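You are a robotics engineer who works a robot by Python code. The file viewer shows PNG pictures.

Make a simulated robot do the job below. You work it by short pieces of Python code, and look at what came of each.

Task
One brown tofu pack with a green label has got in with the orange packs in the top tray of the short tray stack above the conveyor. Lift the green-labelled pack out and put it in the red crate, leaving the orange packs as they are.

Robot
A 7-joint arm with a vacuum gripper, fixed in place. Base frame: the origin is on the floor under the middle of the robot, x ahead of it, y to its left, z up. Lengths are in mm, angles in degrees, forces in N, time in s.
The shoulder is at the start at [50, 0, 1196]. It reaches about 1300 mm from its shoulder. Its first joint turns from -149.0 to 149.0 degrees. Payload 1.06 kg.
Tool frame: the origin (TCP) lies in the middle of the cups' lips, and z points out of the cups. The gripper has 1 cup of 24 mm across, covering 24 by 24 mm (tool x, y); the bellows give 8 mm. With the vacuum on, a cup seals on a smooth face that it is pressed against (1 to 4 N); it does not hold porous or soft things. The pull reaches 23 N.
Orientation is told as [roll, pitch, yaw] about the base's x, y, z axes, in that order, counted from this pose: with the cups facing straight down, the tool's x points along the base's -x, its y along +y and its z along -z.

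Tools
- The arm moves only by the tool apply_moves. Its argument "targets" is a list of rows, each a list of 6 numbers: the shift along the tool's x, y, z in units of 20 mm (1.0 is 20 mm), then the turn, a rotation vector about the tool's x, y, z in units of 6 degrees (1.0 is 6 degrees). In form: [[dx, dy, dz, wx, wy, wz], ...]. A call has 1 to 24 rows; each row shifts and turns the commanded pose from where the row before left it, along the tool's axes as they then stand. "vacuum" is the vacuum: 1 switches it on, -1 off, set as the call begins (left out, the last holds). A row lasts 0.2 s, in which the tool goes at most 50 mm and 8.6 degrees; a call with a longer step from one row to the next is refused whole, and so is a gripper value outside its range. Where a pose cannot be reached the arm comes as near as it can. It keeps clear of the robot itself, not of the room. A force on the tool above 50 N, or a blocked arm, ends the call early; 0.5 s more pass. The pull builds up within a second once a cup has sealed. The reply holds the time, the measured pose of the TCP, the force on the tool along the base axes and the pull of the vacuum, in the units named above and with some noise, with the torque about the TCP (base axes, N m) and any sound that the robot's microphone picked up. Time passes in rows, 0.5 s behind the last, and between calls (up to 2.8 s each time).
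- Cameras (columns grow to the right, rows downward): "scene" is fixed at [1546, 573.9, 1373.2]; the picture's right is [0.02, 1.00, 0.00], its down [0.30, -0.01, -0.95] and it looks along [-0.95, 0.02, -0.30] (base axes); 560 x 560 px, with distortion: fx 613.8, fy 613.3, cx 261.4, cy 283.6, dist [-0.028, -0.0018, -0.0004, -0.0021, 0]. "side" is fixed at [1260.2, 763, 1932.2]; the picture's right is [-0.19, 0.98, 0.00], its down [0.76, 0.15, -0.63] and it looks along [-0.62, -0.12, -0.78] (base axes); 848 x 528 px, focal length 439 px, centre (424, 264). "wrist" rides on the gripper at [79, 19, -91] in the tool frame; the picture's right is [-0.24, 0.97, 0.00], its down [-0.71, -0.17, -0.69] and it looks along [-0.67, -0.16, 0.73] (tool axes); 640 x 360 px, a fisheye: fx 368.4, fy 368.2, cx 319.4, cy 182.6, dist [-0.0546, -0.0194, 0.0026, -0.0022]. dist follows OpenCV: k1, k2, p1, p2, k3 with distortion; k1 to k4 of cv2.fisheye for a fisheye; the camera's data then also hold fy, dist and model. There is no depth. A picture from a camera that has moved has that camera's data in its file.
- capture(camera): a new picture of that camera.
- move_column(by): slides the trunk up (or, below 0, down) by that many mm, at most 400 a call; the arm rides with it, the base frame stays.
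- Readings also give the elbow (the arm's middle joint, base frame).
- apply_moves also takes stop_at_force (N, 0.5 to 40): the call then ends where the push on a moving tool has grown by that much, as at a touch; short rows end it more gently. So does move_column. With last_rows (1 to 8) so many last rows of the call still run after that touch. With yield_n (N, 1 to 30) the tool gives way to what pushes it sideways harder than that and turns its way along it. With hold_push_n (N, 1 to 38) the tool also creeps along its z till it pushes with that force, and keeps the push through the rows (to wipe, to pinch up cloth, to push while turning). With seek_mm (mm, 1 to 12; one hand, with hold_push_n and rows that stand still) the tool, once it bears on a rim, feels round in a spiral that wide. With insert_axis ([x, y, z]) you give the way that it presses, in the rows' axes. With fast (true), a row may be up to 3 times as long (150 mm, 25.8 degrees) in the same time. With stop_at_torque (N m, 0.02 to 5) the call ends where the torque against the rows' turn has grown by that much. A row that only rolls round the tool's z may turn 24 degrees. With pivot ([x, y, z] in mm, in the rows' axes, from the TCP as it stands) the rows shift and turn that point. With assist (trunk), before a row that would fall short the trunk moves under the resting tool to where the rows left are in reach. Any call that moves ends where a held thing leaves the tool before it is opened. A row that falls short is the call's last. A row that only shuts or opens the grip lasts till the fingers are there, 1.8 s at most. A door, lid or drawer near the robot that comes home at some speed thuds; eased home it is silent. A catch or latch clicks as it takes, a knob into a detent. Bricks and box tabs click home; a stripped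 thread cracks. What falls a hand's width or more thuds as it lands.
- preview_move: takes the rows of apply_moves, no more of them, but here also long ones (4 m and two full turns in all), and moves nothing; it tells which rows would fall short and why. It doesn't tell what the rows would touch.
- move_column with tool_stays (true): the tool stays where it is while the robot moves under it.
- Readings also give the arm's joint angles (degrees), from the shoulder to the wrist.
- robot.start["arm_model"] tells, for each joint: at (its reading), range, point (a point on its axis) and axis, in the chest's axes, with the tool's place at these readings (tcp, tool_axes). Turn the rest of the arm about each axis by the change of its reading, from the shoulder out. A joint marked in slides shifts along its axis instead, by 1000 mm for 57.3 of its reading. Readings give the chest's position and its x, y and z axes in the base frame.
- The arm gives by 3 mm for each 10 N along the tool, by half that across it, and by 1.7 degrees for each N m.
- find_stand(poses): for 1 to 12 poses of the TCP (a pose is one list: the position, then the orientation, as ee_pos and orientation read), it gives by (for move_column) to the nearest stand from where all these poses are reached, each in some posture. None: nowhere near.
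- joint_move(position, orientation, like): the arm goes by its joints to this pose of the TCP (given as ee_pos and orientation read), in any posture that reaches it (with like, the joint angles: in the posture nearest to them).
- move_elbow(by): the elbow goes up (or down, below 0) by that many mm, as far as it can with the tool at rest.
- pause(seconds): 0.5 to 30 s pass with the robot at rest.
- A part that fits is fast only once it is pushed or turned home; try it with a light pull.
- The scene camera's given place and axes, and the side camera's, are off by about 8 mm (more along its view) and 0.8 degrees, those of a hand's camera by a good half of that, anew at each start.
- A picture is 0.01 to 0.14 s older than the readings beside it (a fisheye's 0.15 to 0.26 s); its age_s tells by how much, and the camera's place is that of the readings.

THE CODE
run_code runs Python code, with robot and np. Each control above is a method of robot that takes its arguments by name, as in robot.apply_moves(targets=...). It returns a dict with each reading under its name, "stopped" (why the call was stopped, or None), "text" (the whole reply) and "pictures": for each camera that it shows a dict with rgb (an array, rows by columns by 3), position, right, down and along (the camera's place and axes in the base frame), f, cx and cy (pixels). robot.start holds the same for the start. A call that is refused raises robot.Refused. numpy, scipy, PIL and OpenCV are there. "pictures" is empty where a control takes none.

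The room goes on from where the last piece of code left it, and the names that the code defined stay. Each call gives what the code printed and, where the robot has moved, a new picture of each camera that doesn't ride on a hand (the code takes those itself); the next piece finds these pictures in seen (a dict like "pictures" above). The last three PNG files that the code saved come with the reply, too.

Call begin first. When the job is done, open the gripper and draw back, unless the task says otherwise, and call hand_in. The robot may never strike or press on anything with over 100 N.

Request:
begin()

```text
The code runs in /workdir/runs/start0.
clock: 0.0
ee_pos: [635.2, 261.9, 1299.1]
orientation: [0.0, 0.0, 0.0]
wrist_force: [0.1, 0.4, 0.2]
ft_torque: [-0.03, -0.02, 0.02]
pull: 0.0
joint angles: [-24.2, 114.8, 6.5, 6.5, 0.0, -114.8, 24.2]
elbow: [554.6, 226.5, 1449.7]
trunk travel left (down, up): [-691.0, 19.0]
chest position: [0.3, 0.3, 1195.4]
chest axes: [[1.0, -0.0002, 0.0], [0.0002, 1.0, -0.0001], [0.0, 0.0001, 1.0]]
at 0 s; pictures: scene, side
```

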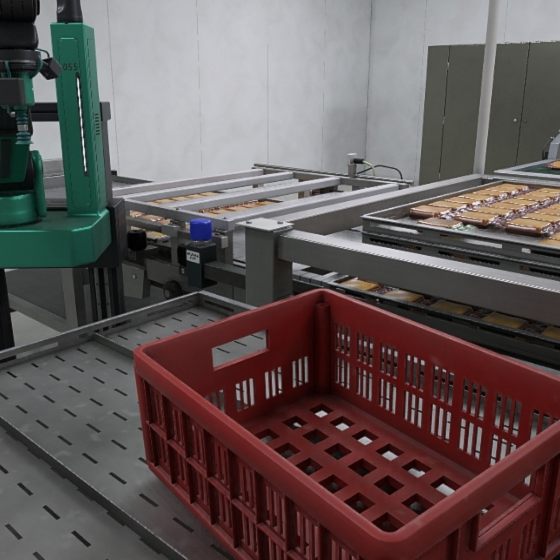

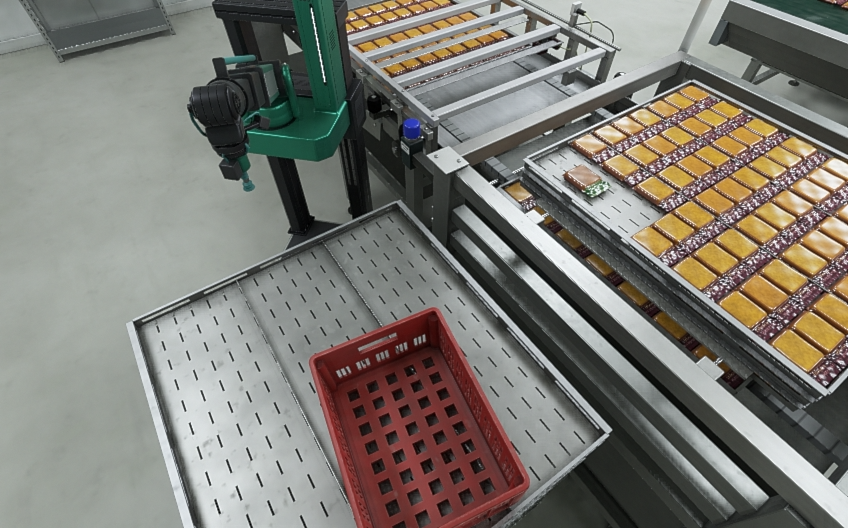

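```python
from PIL import Image
import cv2
s=robot.start
for k,v in s.items():
    if k not in('pictures','text'): print(k,v)
for k,v in s['pictures'].items():
    print(k,{a:b for a,b in v.items() if a!='rgb'})
r=robot.capture(camera='wrist')
print(r.keys())
w=r['pictures']['wrist']
print({a:b for a,b in w.items() if a!='rgb'})
Image.fromarray(w['rgb']).save('w.png')
im=Image.fromarray(s['pictures']['side']['rgb'])
im.crop((500,100,700,260)).resize((1000,800),Image.LANCZOS).save('c.png')
```

```text
stopped None
clock 0.0
ee_pos [635.2, 261.9, 1299.1]
orientation [0.0, 0.0, 0.0]
wrist_force [0.1, 0.4, 0.2]
ft_torque [-0.03, -0.02, 0.02]
pull 0.0
joint angles [-24.2, 114.8, 6.5, 6.5, 0.0, -114.8, 24.2]
elbow [554.6, 226.5, 1449.7]
trunk travel left (down, up) [-691.0, 19.0]
chest position [0.3, 0.3, 1195.4]
chest axes [[1.0, -0.0002, 0.0], [0.0002, 1.0, -0.0001], [0.0, 0.0001, 1.0]]
arm_model {'at': [-24.2, 114.84, 6.52, 6.52, 0.0, -114.84, 24.21], 'range': [[-147.0, 147.0], [38.0, 138.0], [0.0, 18.0], [0.0, 18.0], [-164.0, 164.0], [-115.0, 115.0], [-172.0, 172.0]], 'point': [[50.0, -0.1, -129.9], [50.0, -0.1, 0.1], [442.2, 176.1, 199.1], [553.0, 225.9, 255.3], [553.0, 225.9, 255.3], [635.7, 263.1, 297.4], [635.7, 263.1, 232.4]], 'axis': [[0.0, 0.0001, -1.0], [0.41, -0.9121, -0.0001], [0.8277, 0.372, 0.4201], [0.8277, 0.372, 0.4201], [0.8277, 0.372, 0.4201], [0.4099, -0.9121, -0.0001], [0.0, 0.0001, -1.0]], 'slides': [False, False, True, True, False, False, False], 'tcp': [635.8, 263.1, 104.4], 'tool_axes': [[-1.0, 0.0002, 0.0], [0.0002, 1.0, 0.0001], [0.0, 0.0001, -1.0]]}
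scene {'position': array([1546. ,  573.9, 1373.2]), 'right': array([0.019 , 0.9998, 0.    ]), 'down': array([ 0.3046, -0.0058, -0.9525]), 'along': array([-0.9523,  0.0181, -0.3046]), 'f': 613.8, 'cx': 261.4, 'cy': 283.6, 'fy': 613.3, 'dist': array([-0.028 , -0.0018, -0.0004, -0.0021,  0.    ]), 'model': 'radial', 'age_s': 0.101}
wrist {'position': array([ 557.9,  283.6, 1390.9]), 'right': array([ 0.2361,  0.9718, -0.0018]), 'down': array([ 0.7081, -0.1708,  0.6852]), 'along': array([ 0.6655, -0.1631, -0.7284]), 'f': 368.4, 'cx': 319.4, 'cy': 182.6, 'fy': 368.2, 'dist': array([-0.0546, -0.0194,  0.0026, -0.0022]), 'model': 'fisheye', 'age_s': 0.221}
side {'position': array([1260.2,  763. , 1932.2]), 'right': array([-0.1871,  0.9823,  0.    ]), 'down': array([ 0.7647,  0.1456, -0.6277]), 'along': array([-0.6166, -0.1174, -0.7784]), 'f': 439.3, 'cx': 424.0, 'cy': 264.0, 'age_s': 0.115}
dict_keys(['stopped', 'text', 'taken', 'pictures'])
{'position': array([ 557.9,  283.6, 1390.9]), 'right': array([ 0.2361,  0.9718, -0.0018]), 'down': array([ 0.7081, -0.1708,  0.6852]), 'along': array([ 0.6655, -0.1631, -0.7284]), 'f': 368.4, 'cx': 319.4, 'cy': 182.6, 'fy': 368.2, 'dist': array([-0.0546, -0.0194,  0.0026, -0.0022]), 'model': 'fisheye', 'age_s': 0.221}
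at 0 s; pictures: w.png, c.png
```

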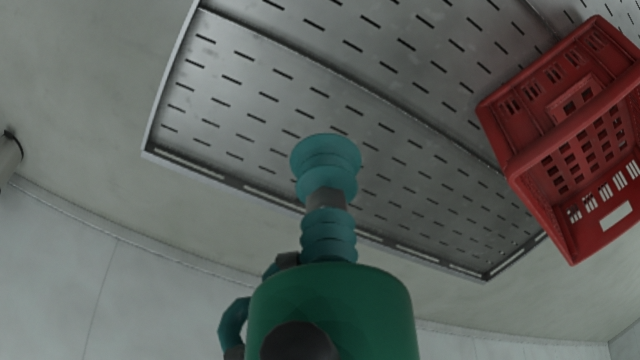

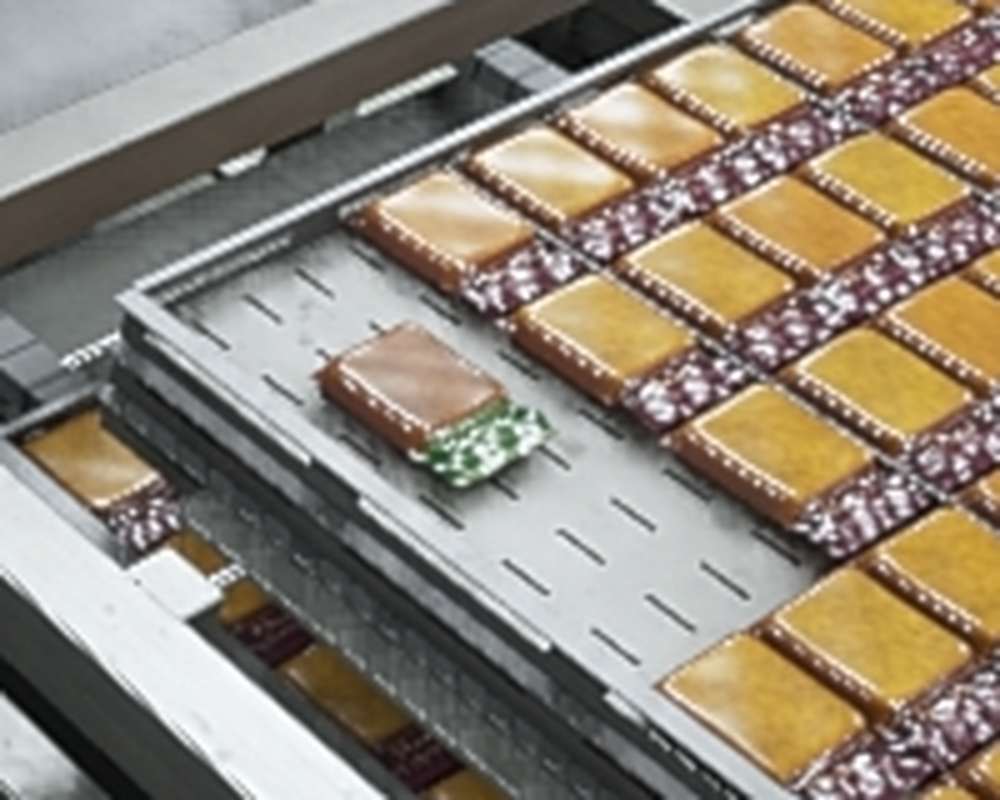

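```python
def ray(c,u,v):
    fy=c.get('fy',c['f'])
    K=np.array([[c['f'],0,c['cx']],[0,fy,c['cy']],[0,0,1.]])
    p=np.array([[[u,v]]],float)
    m=c.get('model')
    if m=='fisheye': q=cv2.fisheye.undistortPoints(p,K,np.array(c['dist'],float))[0,0]
    elif m=='radial': q=cv2.undistortPoints(p,K,np.array(c['dist'],float))[0,0]
    else: q=np.array([(u-c['cx'])/c['f'],(v-c['cy'])/fy])
    d=q[0]*np.array(c['right'])+q[1]*np.array(c['down'])+np.array(c['along'])
    return np.array(c['position'],float),d/np.linalg.norm(d)
def proj(c,P):
    fy=c.get('fy',c['f'])
    K=np.array([[c['f'],0,c['cx']],[0,fy,c['cy']],[0,0,1.]])
    R=np.array([c['right'],c['down'],c['along']])
    X=(np.atleast_2d(P)-c['position'])@R.T
    m=c.get('model')
    if m=='fisheye': return cv2.fisheye.projectPoints(X[None].astype(float),np.zeros(3),np.zeros(3),K,np.array(c['dist'],float))[0][0]
    d=np.array(c['dist'],float) if m=='radial' else np.zeros(5)
    return cv2.projectPoints(X.astype(float),np.zeros(3),np.zeros(3),K,d)[0][:,0]
def tri(rs):
    A=np.zeros((3,3));b=np.zeros(3)
    for o,d in rs:
        M=np.eye(3)-np.outer(d,d);A+=M;b+=M@o
    P=np.linalg.solve(A,b)
    return P,[np.linalg.norm(np.cross(P-o,d)) for o,d in rs]
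def onz(c,u,v,z):
    o,d=ray(c,u,v);return o+d*(z-o[2])/d[2]
def crop(c,box,k,name):
    im=Image.fromarray(c['rgb']).crop(box)
    im.resize((im.width*k,im.height*k),Image.LANCZOS).save(name)
S0=s['pictures']['side'];C0=s['pictures']['scene']
crop(C0,(340,150,560,290),5,'a.png')
Image.fromarray(C0['rgb']).resize((1120,1120),Image.LANCZOS).save('b.png')
Image.fromarray(S0['rgb']).resize((1696,1056),Image.LANCZOS).save('c.png')
```

```text
at 0 s; pictures: a.png, b.png, c.png
```

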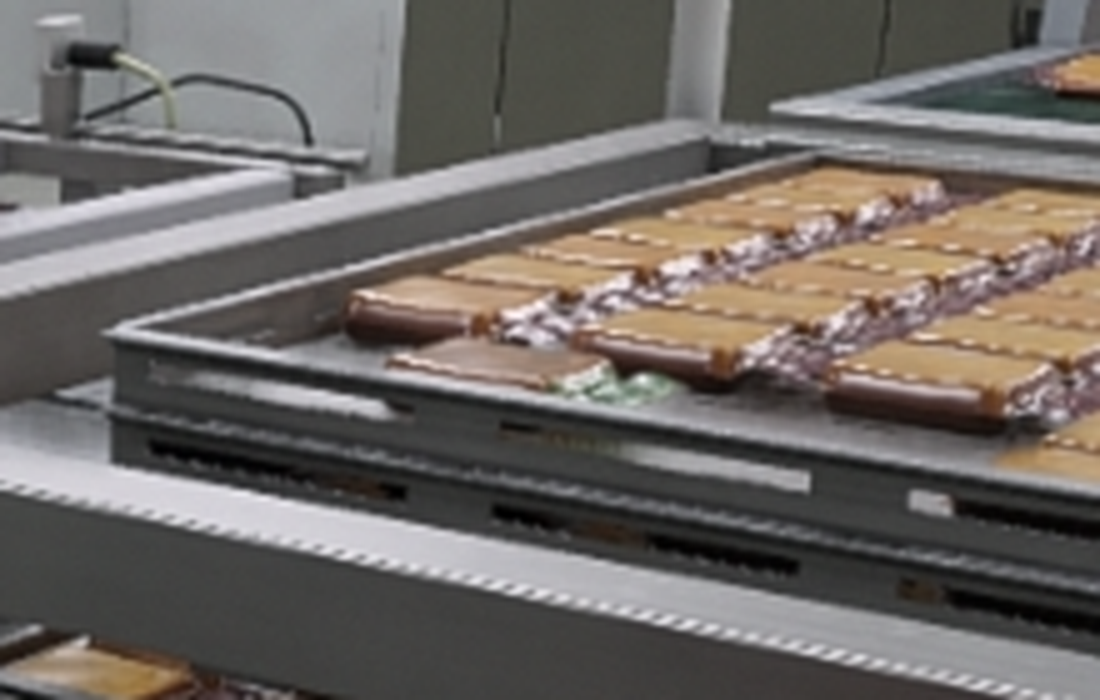

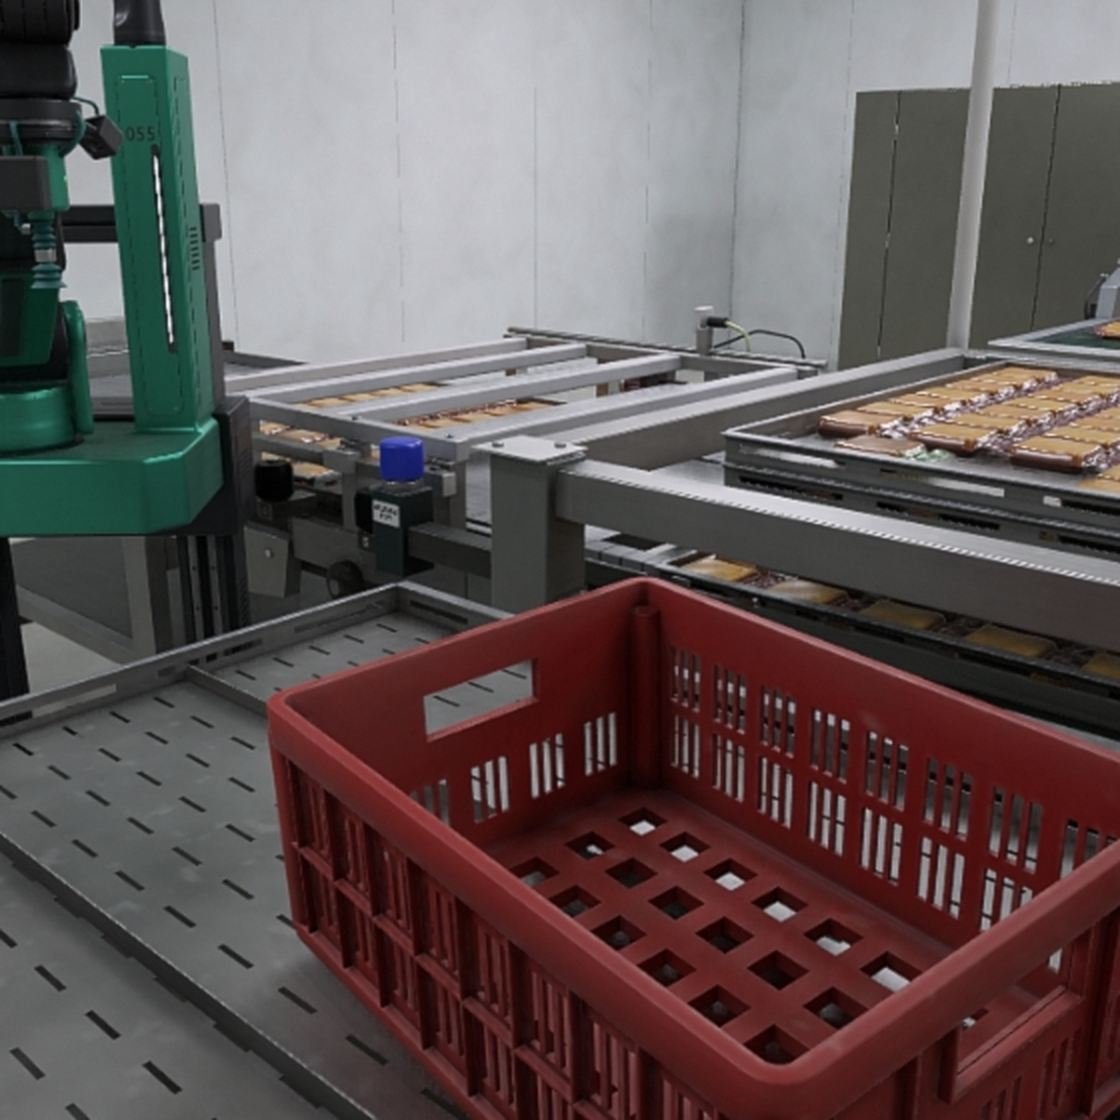

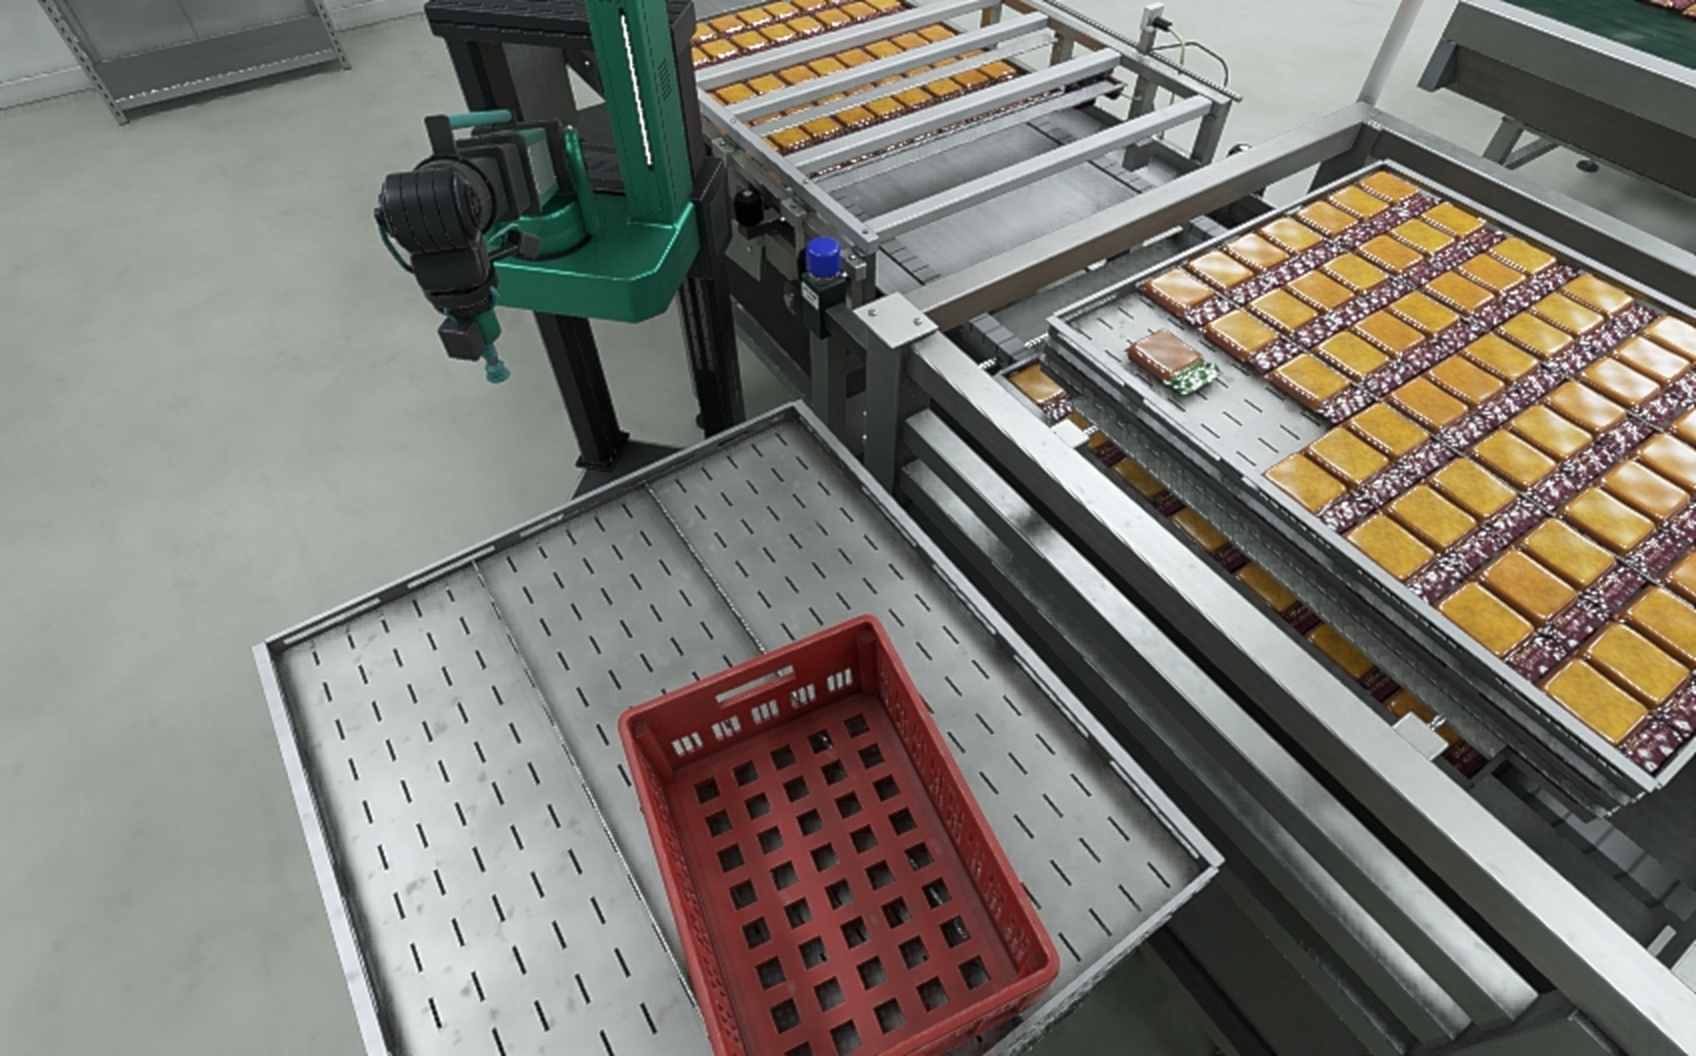

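```python
pts={'pack':((582.6,175.6),(438.5,222)),
'traycorner':((524,159.5),(362,216.5)),
'post':((447,160),(267,224)),
'cup':((249,187),(23,146)),
'crateFL':((310,359),(135,351)),
'crateFR':((436,308),(323,290)),
'lowtraycorner':((399.5,201.5),(201,292)),
'blue':((411.5,122),(201,220)),
'farframe':((683,52),(478,175)),
'traycorner2':((694,81),(503,181)),
}
for k,(a,b) in pts.items():
    P,e=tri([ray(S0,*a),ray(C0,*b)]);print(k,P.round(),np.round(e,1))
print(proj(S0,s['ee_pos']),proj(C0,s['ee_pos']))
```

```text
pack [ 151. 1026. 1073.] [11.7 11.7]
traycorner [ 115.  850. 1079.] [10.2 10.2]
post [ 153.  619. 1071.] [6.2 6.2]
cup [ 609.  242. 1289.] [5.6 5.6]
crateFL [ 884.  442. 1078.] [3. 3.]
crateFR [ 717.  683. 1097.] [5.1 5.1]
lowtraycorner [211. 471. 924.] [9.9 9.9]
blue [ -92.  451. 1028.] [9.6 9.6]
farframe [-763. 1462. 1059.] [22.2 22.2]
traycorner2 [-488. 1447. 1077.] [22.6 22.6]
[[248.05057325 192.03389925]] [[ 33.46286274 141.87221276]]
at 0 s; pictures: none, as the robot has not moved
```

```python
from scipy.spatial.transform import Rotation as Rot
R0=np.diag([-1.,1,-1])
def Rof(o): return Rot.from_euler('xyz',o,degrees=True).as_matrix()@R0
state={'p':np.array(s['ee_pos'],float),'R':Rof(s['orientation'])}
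def rows_to(p,o=None,step=30,ang=6,p0=None,Ra=None,ease=True):
    p0=state['p'] if p0 is None else p0; Ra=state['R'] if Ra is None else Ra
    p=np.array(p,float); Rb=Ra if o is None else Rof(o)
    rv=Rot.from_matrix(Ra.T@Rb).as_rotvec()
    n=int(max(1,np.ceil(np.linalg.norm(p-p0)/step),np.ceil(np.degrees(np.linalg.norm(rv))/ang)))
    w=np.ones(n)
    if ease and n>=3: w=np.r_[.33,.67,np.ones(n-2),.67,.33]
    w=w/w.sum()
    rows=[];R=Ra.copy()
    for f in w:
        d=R.T@((p-p0)*f)
        rows.append(list(d/20)+list(np.degrees(rv*f)/6))
        R=R@Rot.from_rotvec(rv*f).as_matrix()
    return [[float(x) for x in r] for r in rows],p,Rb
def show(r):
    print({k:r.get(k) for k in('stopped','clock','ee_pos','orientation','wrist_force','ft_torque','pull','joint angles','chest position')})
    for l in r['text'].splitlines():
        if not l.split(':')[0] in('clock','ee_pos','orientation','wrist_force','ft_torque','pull','joint angles','chest position','chest axes','elbow','trunk travel left (down, up)'): print('  >',l)
def sync(r):
    state['p']=np.array(r['ee_pos'],float);state['R']=Rof(r['orientation'])
def go(p,o=None,step=30,ang=6,ease=True,**kw):
    rows,p,Rb=rows_to(p,o,step,ang,ease=ease)
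    for i in range(0,len(rows),24):
        r=robot.apply_moves(targets=rows[i:i+24],**kw)
        if r['stopped']: break
    if r['stopped'] or np.linalg.norm(np.array(r['ee_pos'])-p)>5: sync(r)
    else: state['p']=p;state['R']=Rb
    show(r);return r
def prev(p,o=None):
    rows,_,_=rows_to(p,o,step=60,ang=10,ease=False)
    print(robot.preview_move(targets=rows)['text'])
def wrist(name='w.png',k=2):
    c=robot.capture(camera='wrist')['pictures']['wrist']
    im=Image.fromarray(c['rgb']);im.resize((640*k,360*k),Image.LANCZOS).save(name);return c
prev([760,520,1299],[0,0,35])
r=go([760,520,1299],[0,0,35])
W1=wrist(); r1=r
```

```text
every row is in reach
{'stopped': None, 'clock': 2.9, 'ee_pos': [760.5, 521.2, 1300.9], 'orientation': [0.0, 0.3, 35.0], 'wrist_force': [0.3, -1.0, 0.2], 'ft_torque': [0.0, 0.01, 0.02], 'pull': 0.1, 'joint angles': [-36.3, 108.6, 12.9, 12.9, 0.0, -108.9, 1.2], 'chest position': [0.2, 0.3, 1195.4]}
  > joints allow a turn about the tool's z of: [170.0, -170.0]
at 3 s; pictures: scene, side, w.png
```

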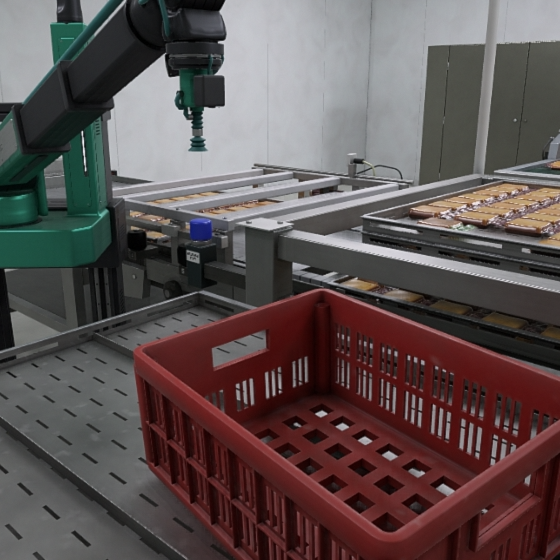

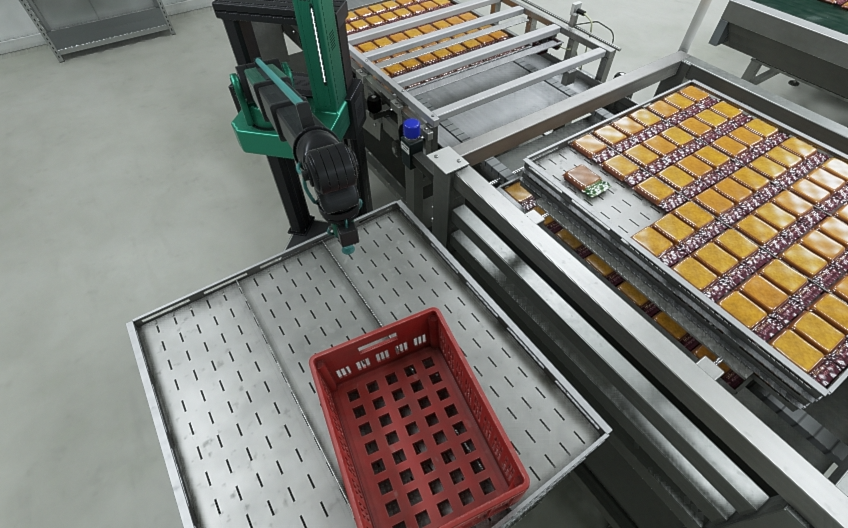

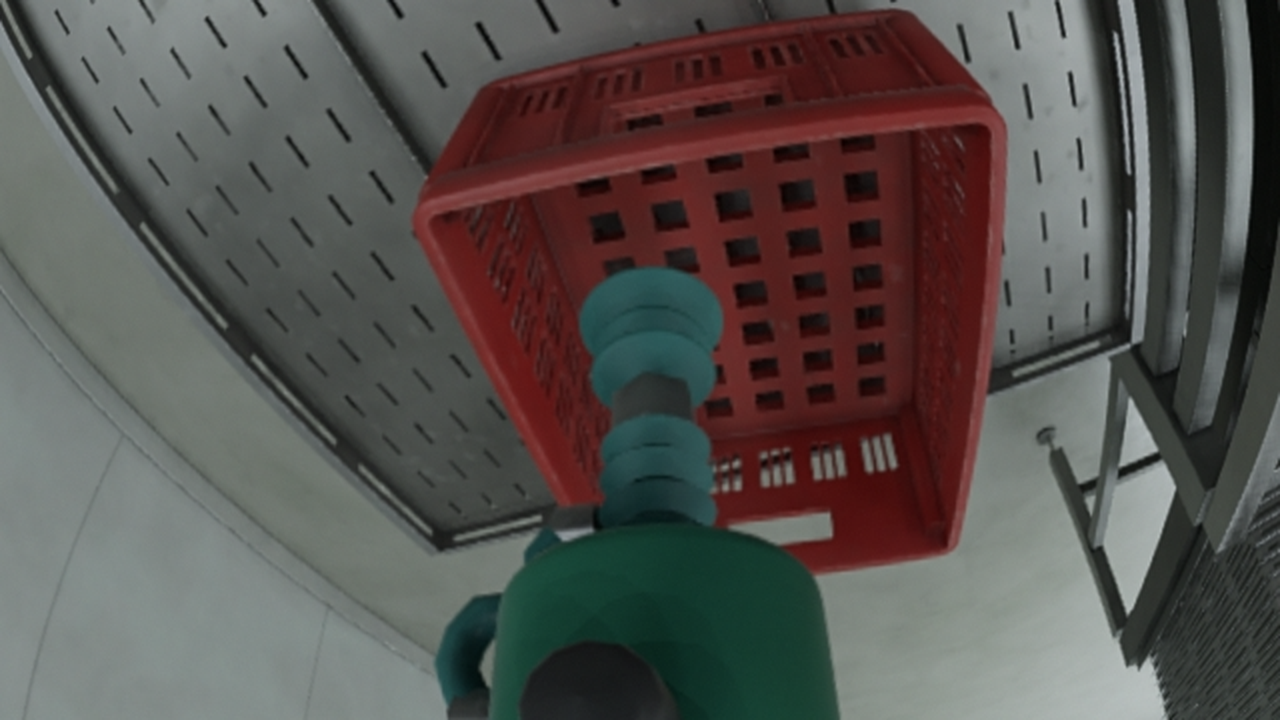

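```python
cal=[(np.array(s['ee_pos']),S0,C0),(np.array(r1['ee_pos']),seen['side'],seen['scene'])]
prev([700,690,1260],[0,0,25])
r=go([700,690,1260],[0,0,25])
W2=wrist(); r2=r
```

```text
every row is in reach
{'stopped': None, 'clock': 5.1, 'ee_pos': [699.9, 692.4, 1260.6], 'orientation': [-0.2, 0.1, 25.1], 'wrist_force': [-0.1, -0.9, 0.6], 'ft_torque': [-0.01, -0.01, 0.01], 'pull': 0.0, 'joint angles': [-46.8, 105.2, 14.5, 14.5, -0.1, -105.5, 21.7], 'chest position': [0.2, 0.4, 1195.4]}
  > joints allow a turn about the tool's z of: [150.0, -190.0]
at 5 s; pictures: scene, side, w.png
```

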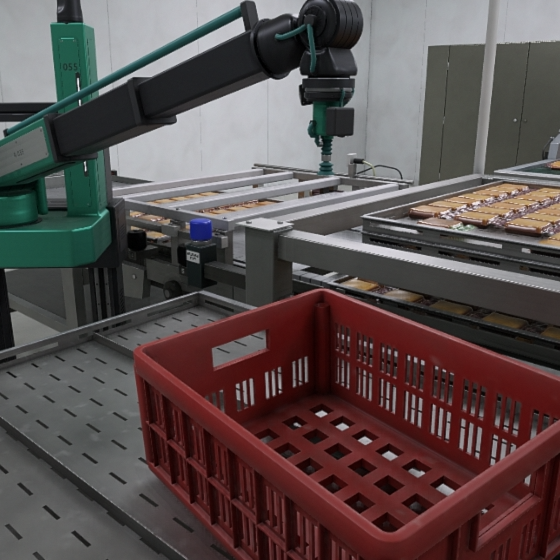

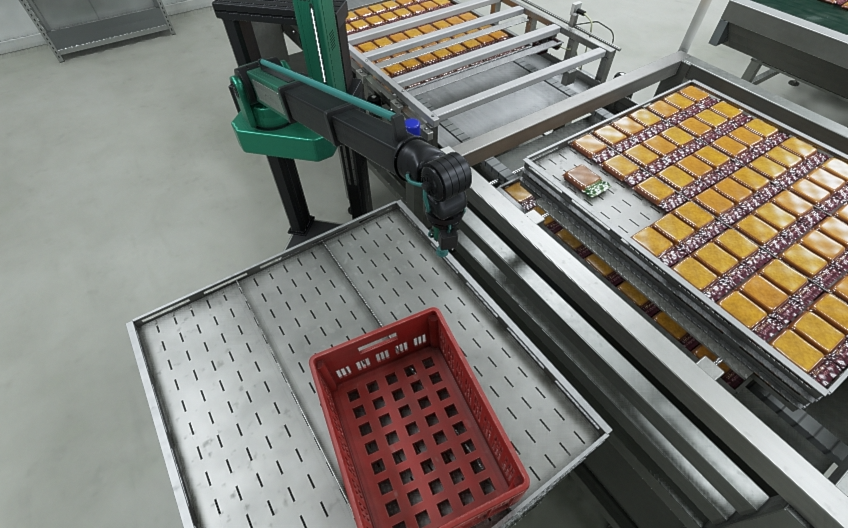

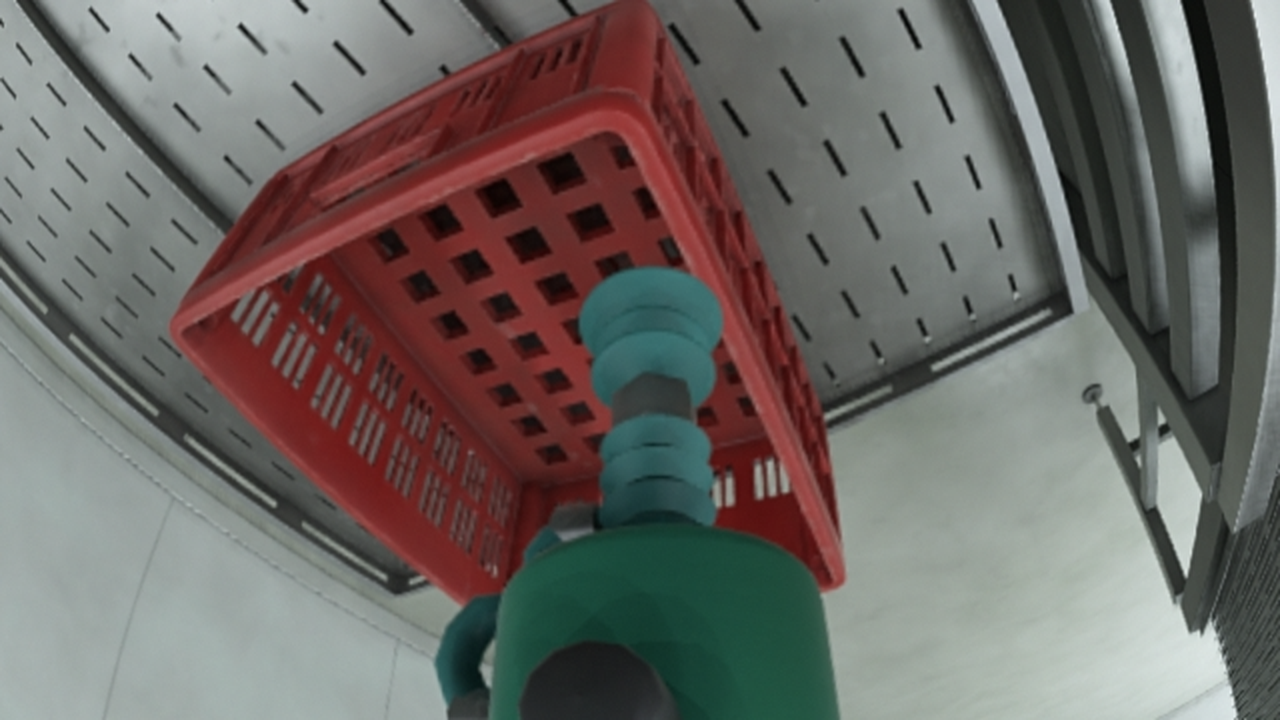

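```python
cal.append((np.array(r2['ee_pos']),seen['side'],seen['scene']))
def t2(A,a,B,b,k=2):
    P,e=tri([ray(A,(a[0]+.5)/k-.5,(a[1]+.5)/k-.5),ray(B,(b[0]+.5)/k-.5,(b[1]+.5)/k-.5)]);return P.round(1),np.round(e,1)
for k,a,b in [('FL',(422,212),(176,325)),('FR',(993,112),(627,110)),('farR',(953,548),(838,583)),('h1',(607,226),(421,285)),('h2',(670,214),(471,264)),('h3',(733,203),(529,243)),('h4',(797,193),(589,221)),('traycorner',(1140,342),(1082,308))]:
    print(k,*t2(W1,a,W2,b))
for p,S,C in cal: print(p,proj(S0,p),proj(C0,p))
ims=[]
for p,S,C in cal:
    row=[]
    for c in (S,C):
        u,v=proj(c,p)[0].round().astype(int)
        im=Image.fromarray(c['rgb']).crop((u-25,v-25,u+25,v+25)).resize((400,400),Image.LANCZOS)
        a=np.array(im);cv2.drawMarker(a,(204,204),(255,0,0),cv2.MARKER_CROSS,15,1);row.append(a)
    ims.append(np.vstack(row))
Image.fromarray(np.hstack(ims)).save('a.png')
```

```text
FL [ 901.7  455.2 1072.6] [1. 1.]
FR [ 733.9  693.4 1085.8] [0.2 0.2]
farR [1041.   907.4 1093.5] [0.4 0.4]
h1 [971.8 577.  917.1] [0.2 0.2]
h2 [941.3 615.8 922.7] [0.3 0.3]
h3 [915.8 655.7 921.8] [0.2 0.2]
h4 [887.  694.1 926.4] [0.3 0.3]
traycorner [ 862.4 1097.8  940.8] [1.5 1.5]
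[ 635.2  261.9 1299.1] [[248.05057325 192.03389925]] [[ 33.46286274 141.87221276]]
[ 760.5  521.2 1300.9] [[347.57741031 252.82541529]] [[207.4223787  148.09235592]]
[ 699.9  692.4 1260.6] [[441.78251069 255.3911183 ]] [[335.84492399 173.69711827]]
at 5 s; pictures: a.png
```

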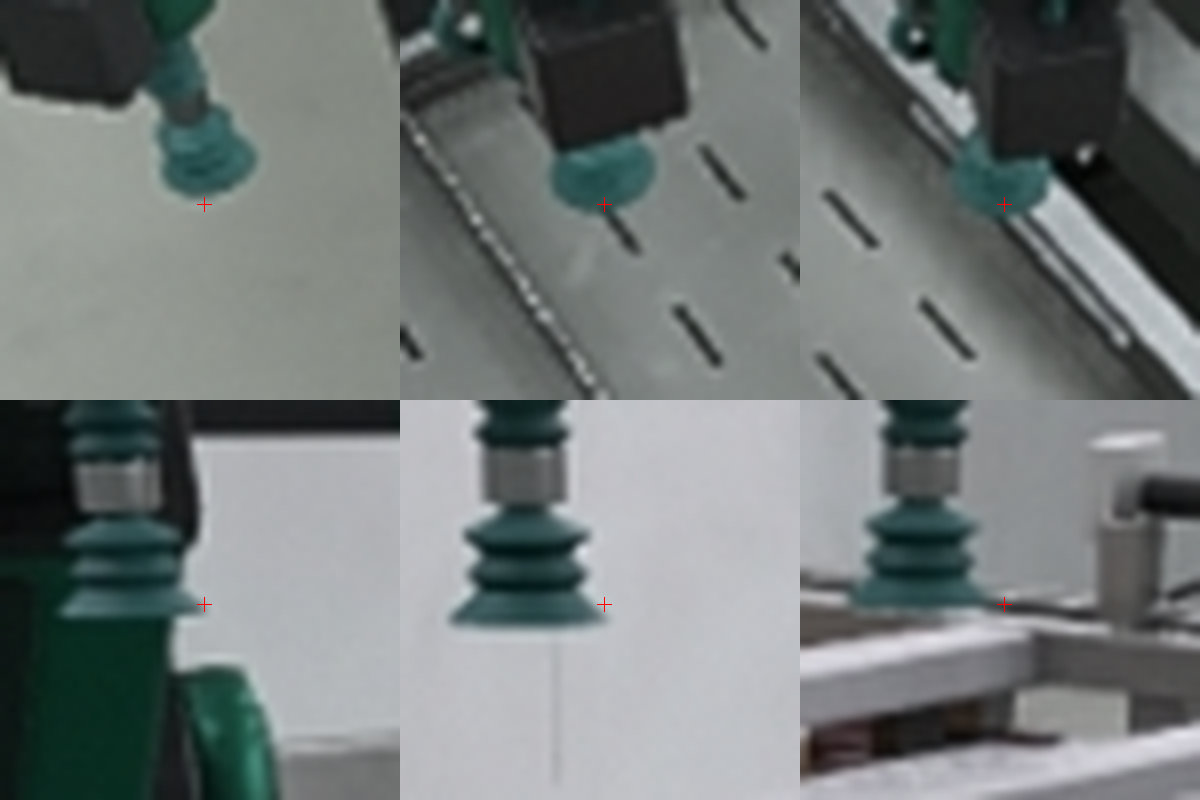

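```python
def fix(c,du,dv):
    c=dict(c);c['cx']+=du;c['cy']+=dv;return c
Sf=fix(S0,0,-3.3);Cf=fix(C0,-10,1.5)
for k,(a,b) in pts.items():
    P,e=tri([ray(Sf,*a),ray(Cf,*b)]);print(k,P.round(),np.round(e,1))
prev([230,980,1240],[0,0,70])
r=go([230,980,1240],[0,0,70])
W3=wrist(); r3=r
```

```text
pack [ 186. 1029. 1086.] [3.4 3.4]
traycorner [ 153.  858. 1092.] [1.5 1.5]
post [ 190.  633. 1084.] [2.3 2.3]
cup [ 625.  258. 1294.] [0.2 0.2]
crateFL [ 895.  451. 1087.] [1.1 1.1]
crateFR [ 733.  690. 1105.] [0.1 0.1]
lowtraycorner [247. 488. 942.] [1.4 1.4]
blue [ -42.  471. 1046.] [0.6 0.6]
farframe [-689. 1456. 1076.] [8.2 8.2]
traycorner2 [-430. 1443. 1091.] [10.4 10.4]
every row is in reach
{'stopped': None, 'clock': 9.9, 'ee_pos': [231.0, 982.7, 1240.4], 'orientation': [-0.1, 0.2, 70.0], 'wrist_force': [-1.4, 0.2, -0.4], 'ft_torque': [-0.02, -0.02, 0.01], 'pull': 0.1, 'joint angles': [-79.6, 103.4, 15.7, 15.7, -0.1, -103.6, 9.5], 'chest position': [0.3, 0.4, 1195.4]}
  > joints allow a turn about the tool's z of: [160.0, -180.0]
at 10 s; pictures: scene, side, w.png
```

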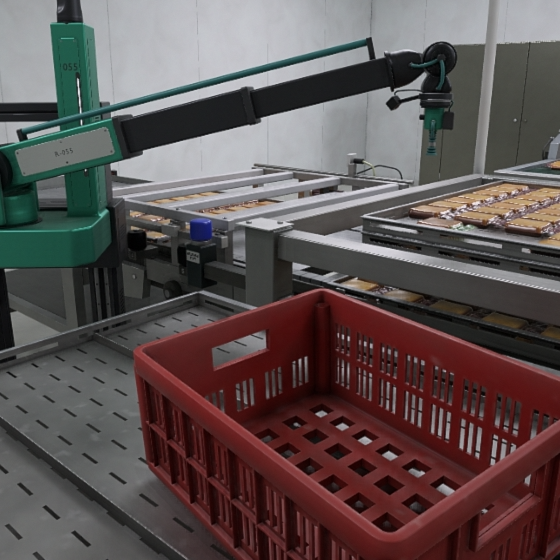

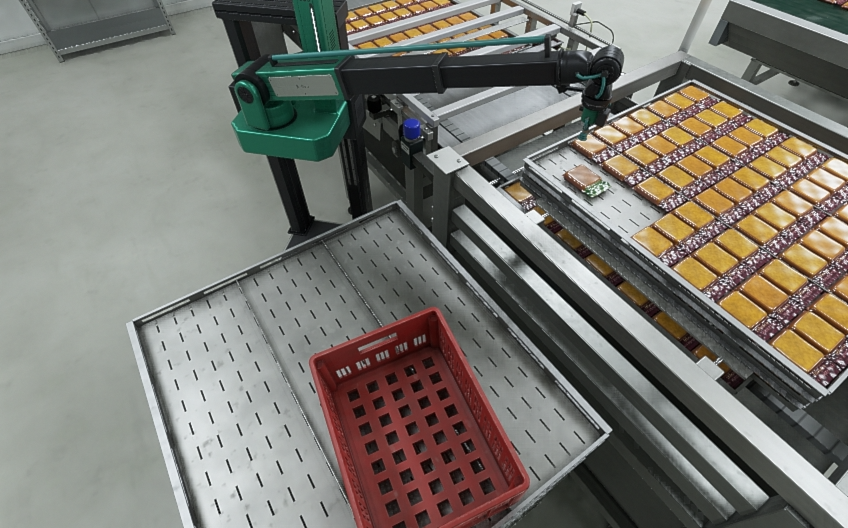

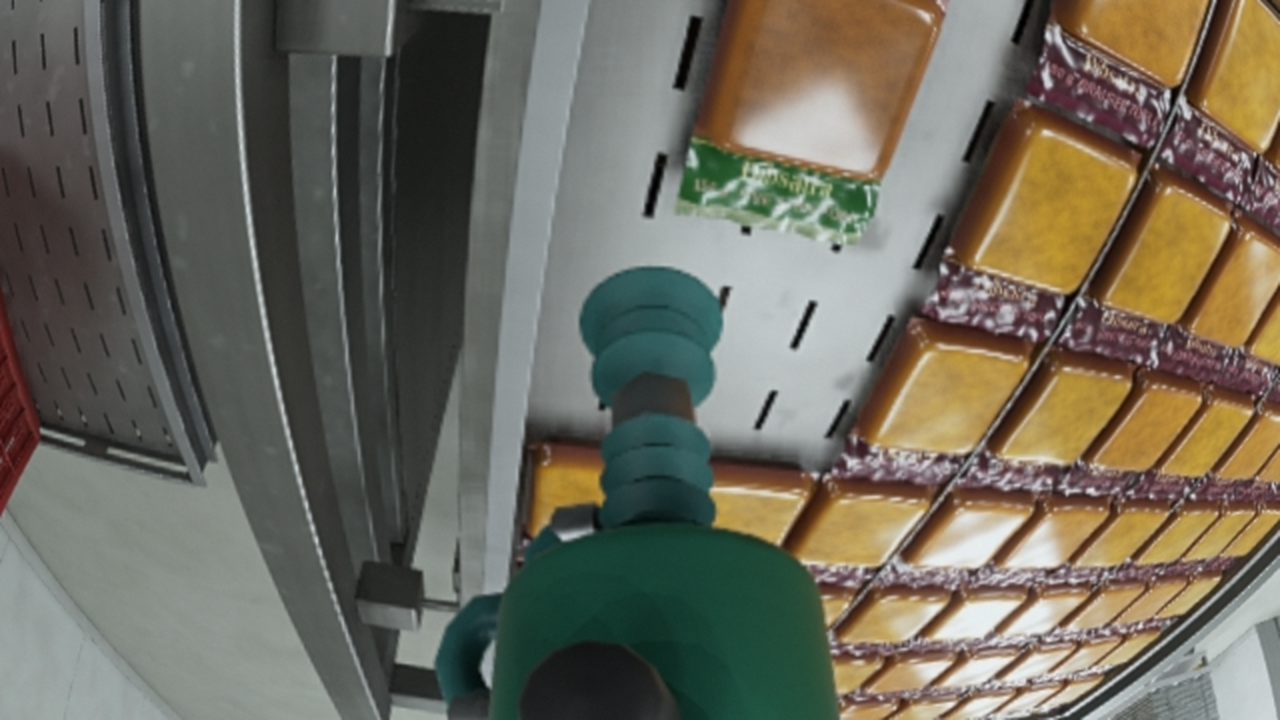

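```python
cal.append((np.array(r3['ee_pos']),seen['side'],seen['scene']))
print(onz(W3,405,35,1085))
r=go([150,975,1180],[0,0,70])
W4=wrist(); r4=r
```

```text
[ 184.84663269 1019.49916377 1085.        ]
{'stopped': None, 'clock': 11.6, 'ee_pos': [149.2, 976.4, 1180.9], 'orientation': [-0.1, 0.2, 70.0], 'wrist_force': [0.0, 0.1, 0.6], 'ft_torque': [-0.02, 0.0, -0.01], 'pull': 0.1, 'joint angles': [-84.1, 100.2, 14.9, 14.9, -0.1, -100.4, 14.0], 'chest position': [0.2, 0.5, 1195.4]}
  > joints allow a turn about the tool's z of: [150.0, -180.0]
at 12 s; pictures: scene, side, w.png
```

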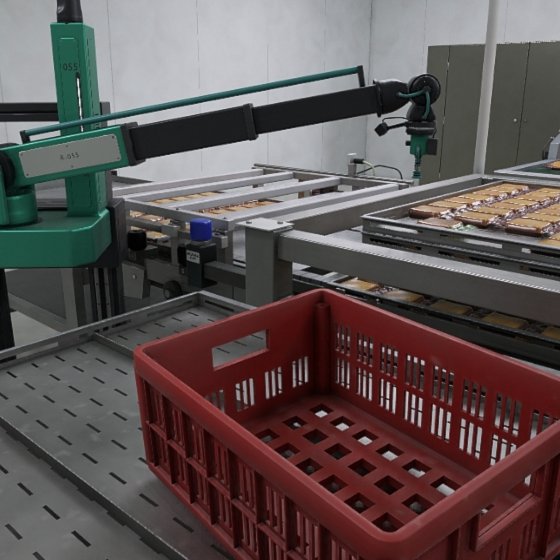

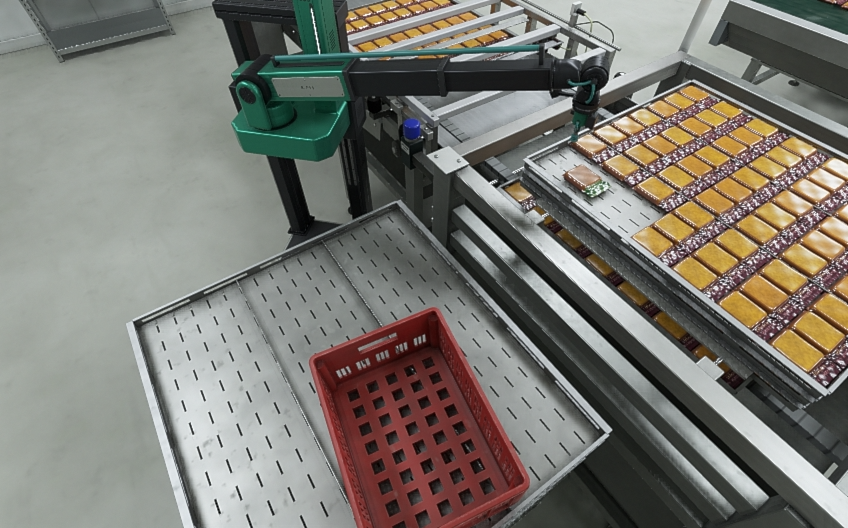

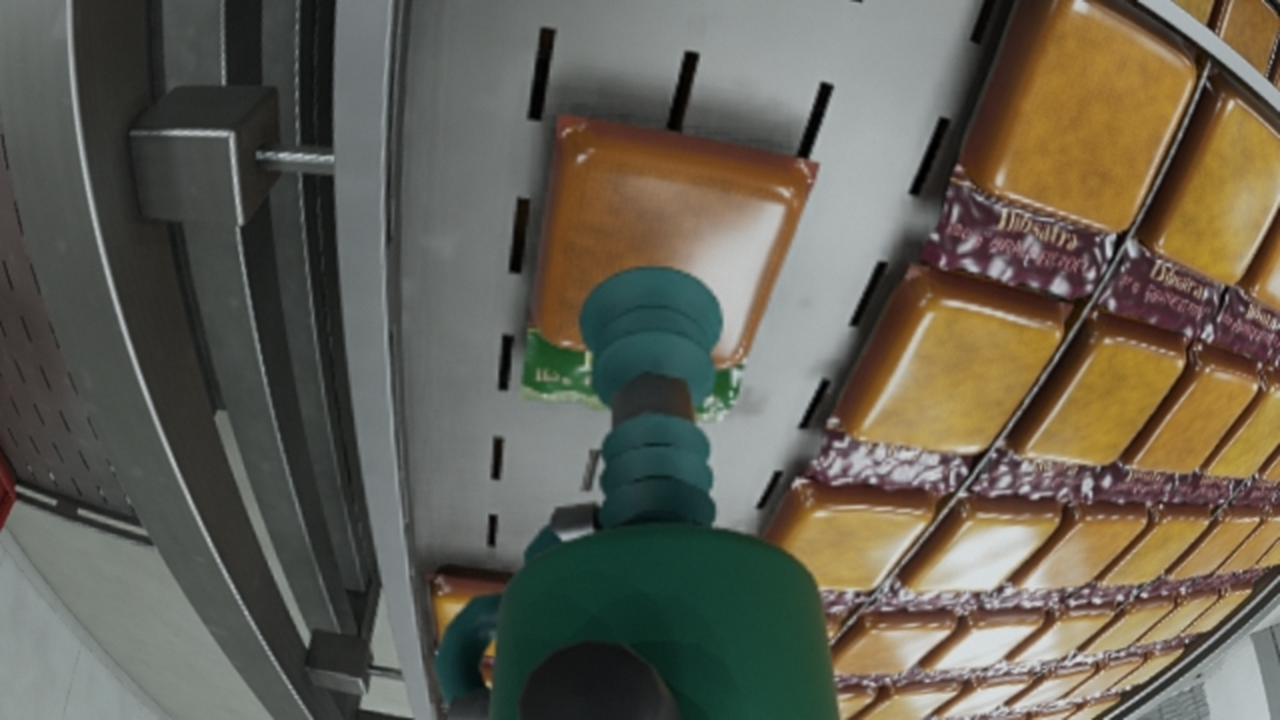

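```python
cal.append((np.array(r4['ee_pos']),seen['side'],seen['scene']))
for k,a,b in [('labelL0',(693,138),(529,328)),('labelR0',(879,181),(745,365)),('labelL1',(677,212),(521,398)),('slotA0',(663,155),(508,336)),('slotA1',(648,217),(503,390)),('slotB1',(679,88),(515,272)),('slotC0',(990,102),(883,262)),('slotC1',(967,161),(854,324)),('nearR',(947,5),(818,163))]:
    print(k,*t2(W3,a,W4,b))
def top(c,ctr,z,half=110,k=4):
    n=2*half*k
    g=(np.arange(n)-n/2)/k
    X,Y=np.meshgrid(ctr[0]+g,ctr[1]-g)
    P=np.stack([X.ravel(),Y.ravel(),np.full(n*n,z)],1)
    uv=proj(c,P).reshape(n,n,2).astype(np.float32)
    a=cv2.remap(np.ascontiguousarray(c['rgb']),uv[...,0],uv[...,1],cv2.INTER_CUBIC)
    cv2.drawMarker(a,(n//2,n//2),(0,0,255),cv2.MARKER_CROSS,30,1)
    return a
Image.fromarray(np.hstack([top(c,(185,1020),1082,90,3) for c in (W3,W4,Sf)])).save('a.png')
```

```text
labelL0 [ 240.6 1034.  1057.3] [0.6 0.6]
labelR0 [ 180.6 1092.4 1060.2] [1.6 1.6]
labelL1 [ 263.7 1058.  1062.5] [0.5 0.5]
slotA0 [ 258.2 1039.4 1045.2] [0.8 0.8]
slotA1 [ 281.6 1063.2 1043.6] [0.6 0.6]
slotB1 [ 235.6 1016.5 1044.6] [0.8 0.8]
slotC0 [ 114.5 1090.8 1042.4] [0.9 0.9]
slotC1 [ 136.9 1113.7 1043.1] [0.5 0.5]
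nearR [ 117.8 1034.4 1050.3] [0.2 0.2]
at 12 s; pictures: a.png
```

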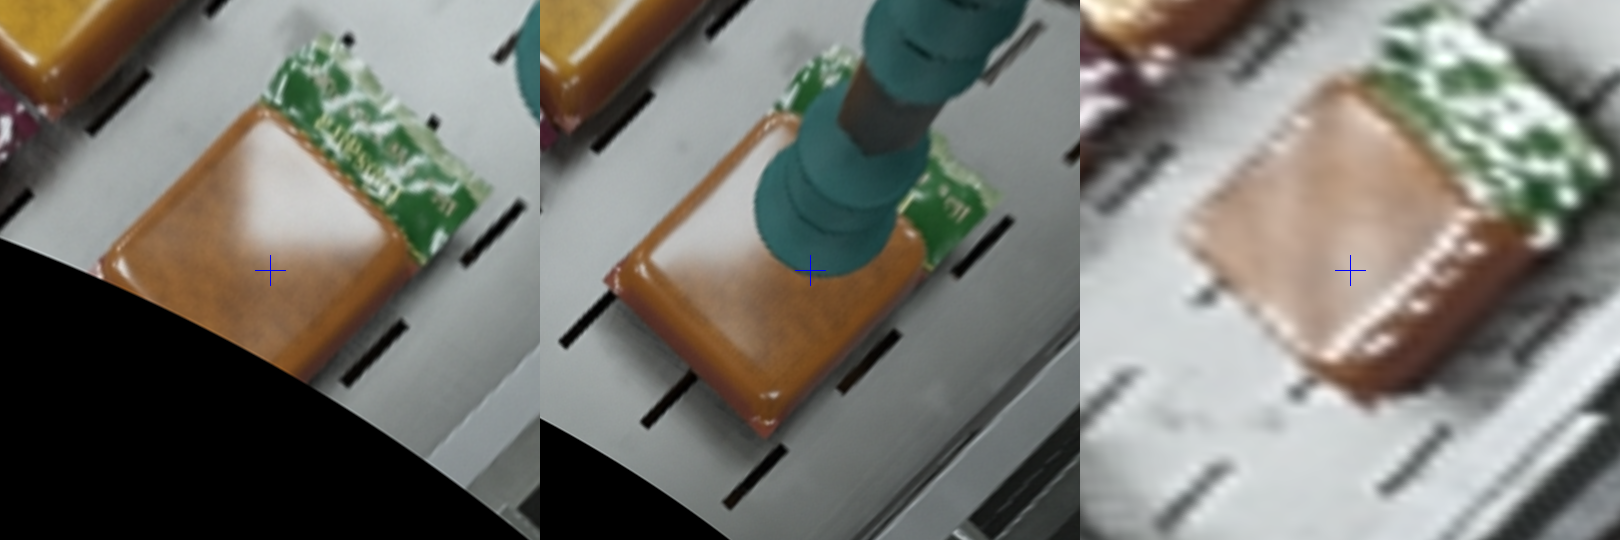

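```python
r=go([178,1020,1140],[0,0,60])
W5=wrist(); r5=r
Image.fromarray(np.hstack([top(c,(180,1032),1067,90,3) for c in (W3,W4,W5)])).save('a.png')
```

```text
{'stopped': None, 'clock': 13.0, 'ee_pos': [179.0, 1021.7, 1139.2], 'orientation': [-0.1, 0.0, 60.0], 'wrist_force': [0.4, -0.3, -0.2], 'ft_torque': [-0.02, -0.01, 0.02], 'pull': 0.1, 'joint angles': [-82.8, 97.6, 16.0, 16.0, 0.0, -97.6, 22.8], 'chest position': [0.2, 0.5, 1195.4]}
  > joints allow a turn about the tool's z of: [150.0, -190.0]
at 13 s; pictures: scene, side, w.png, a.png
```

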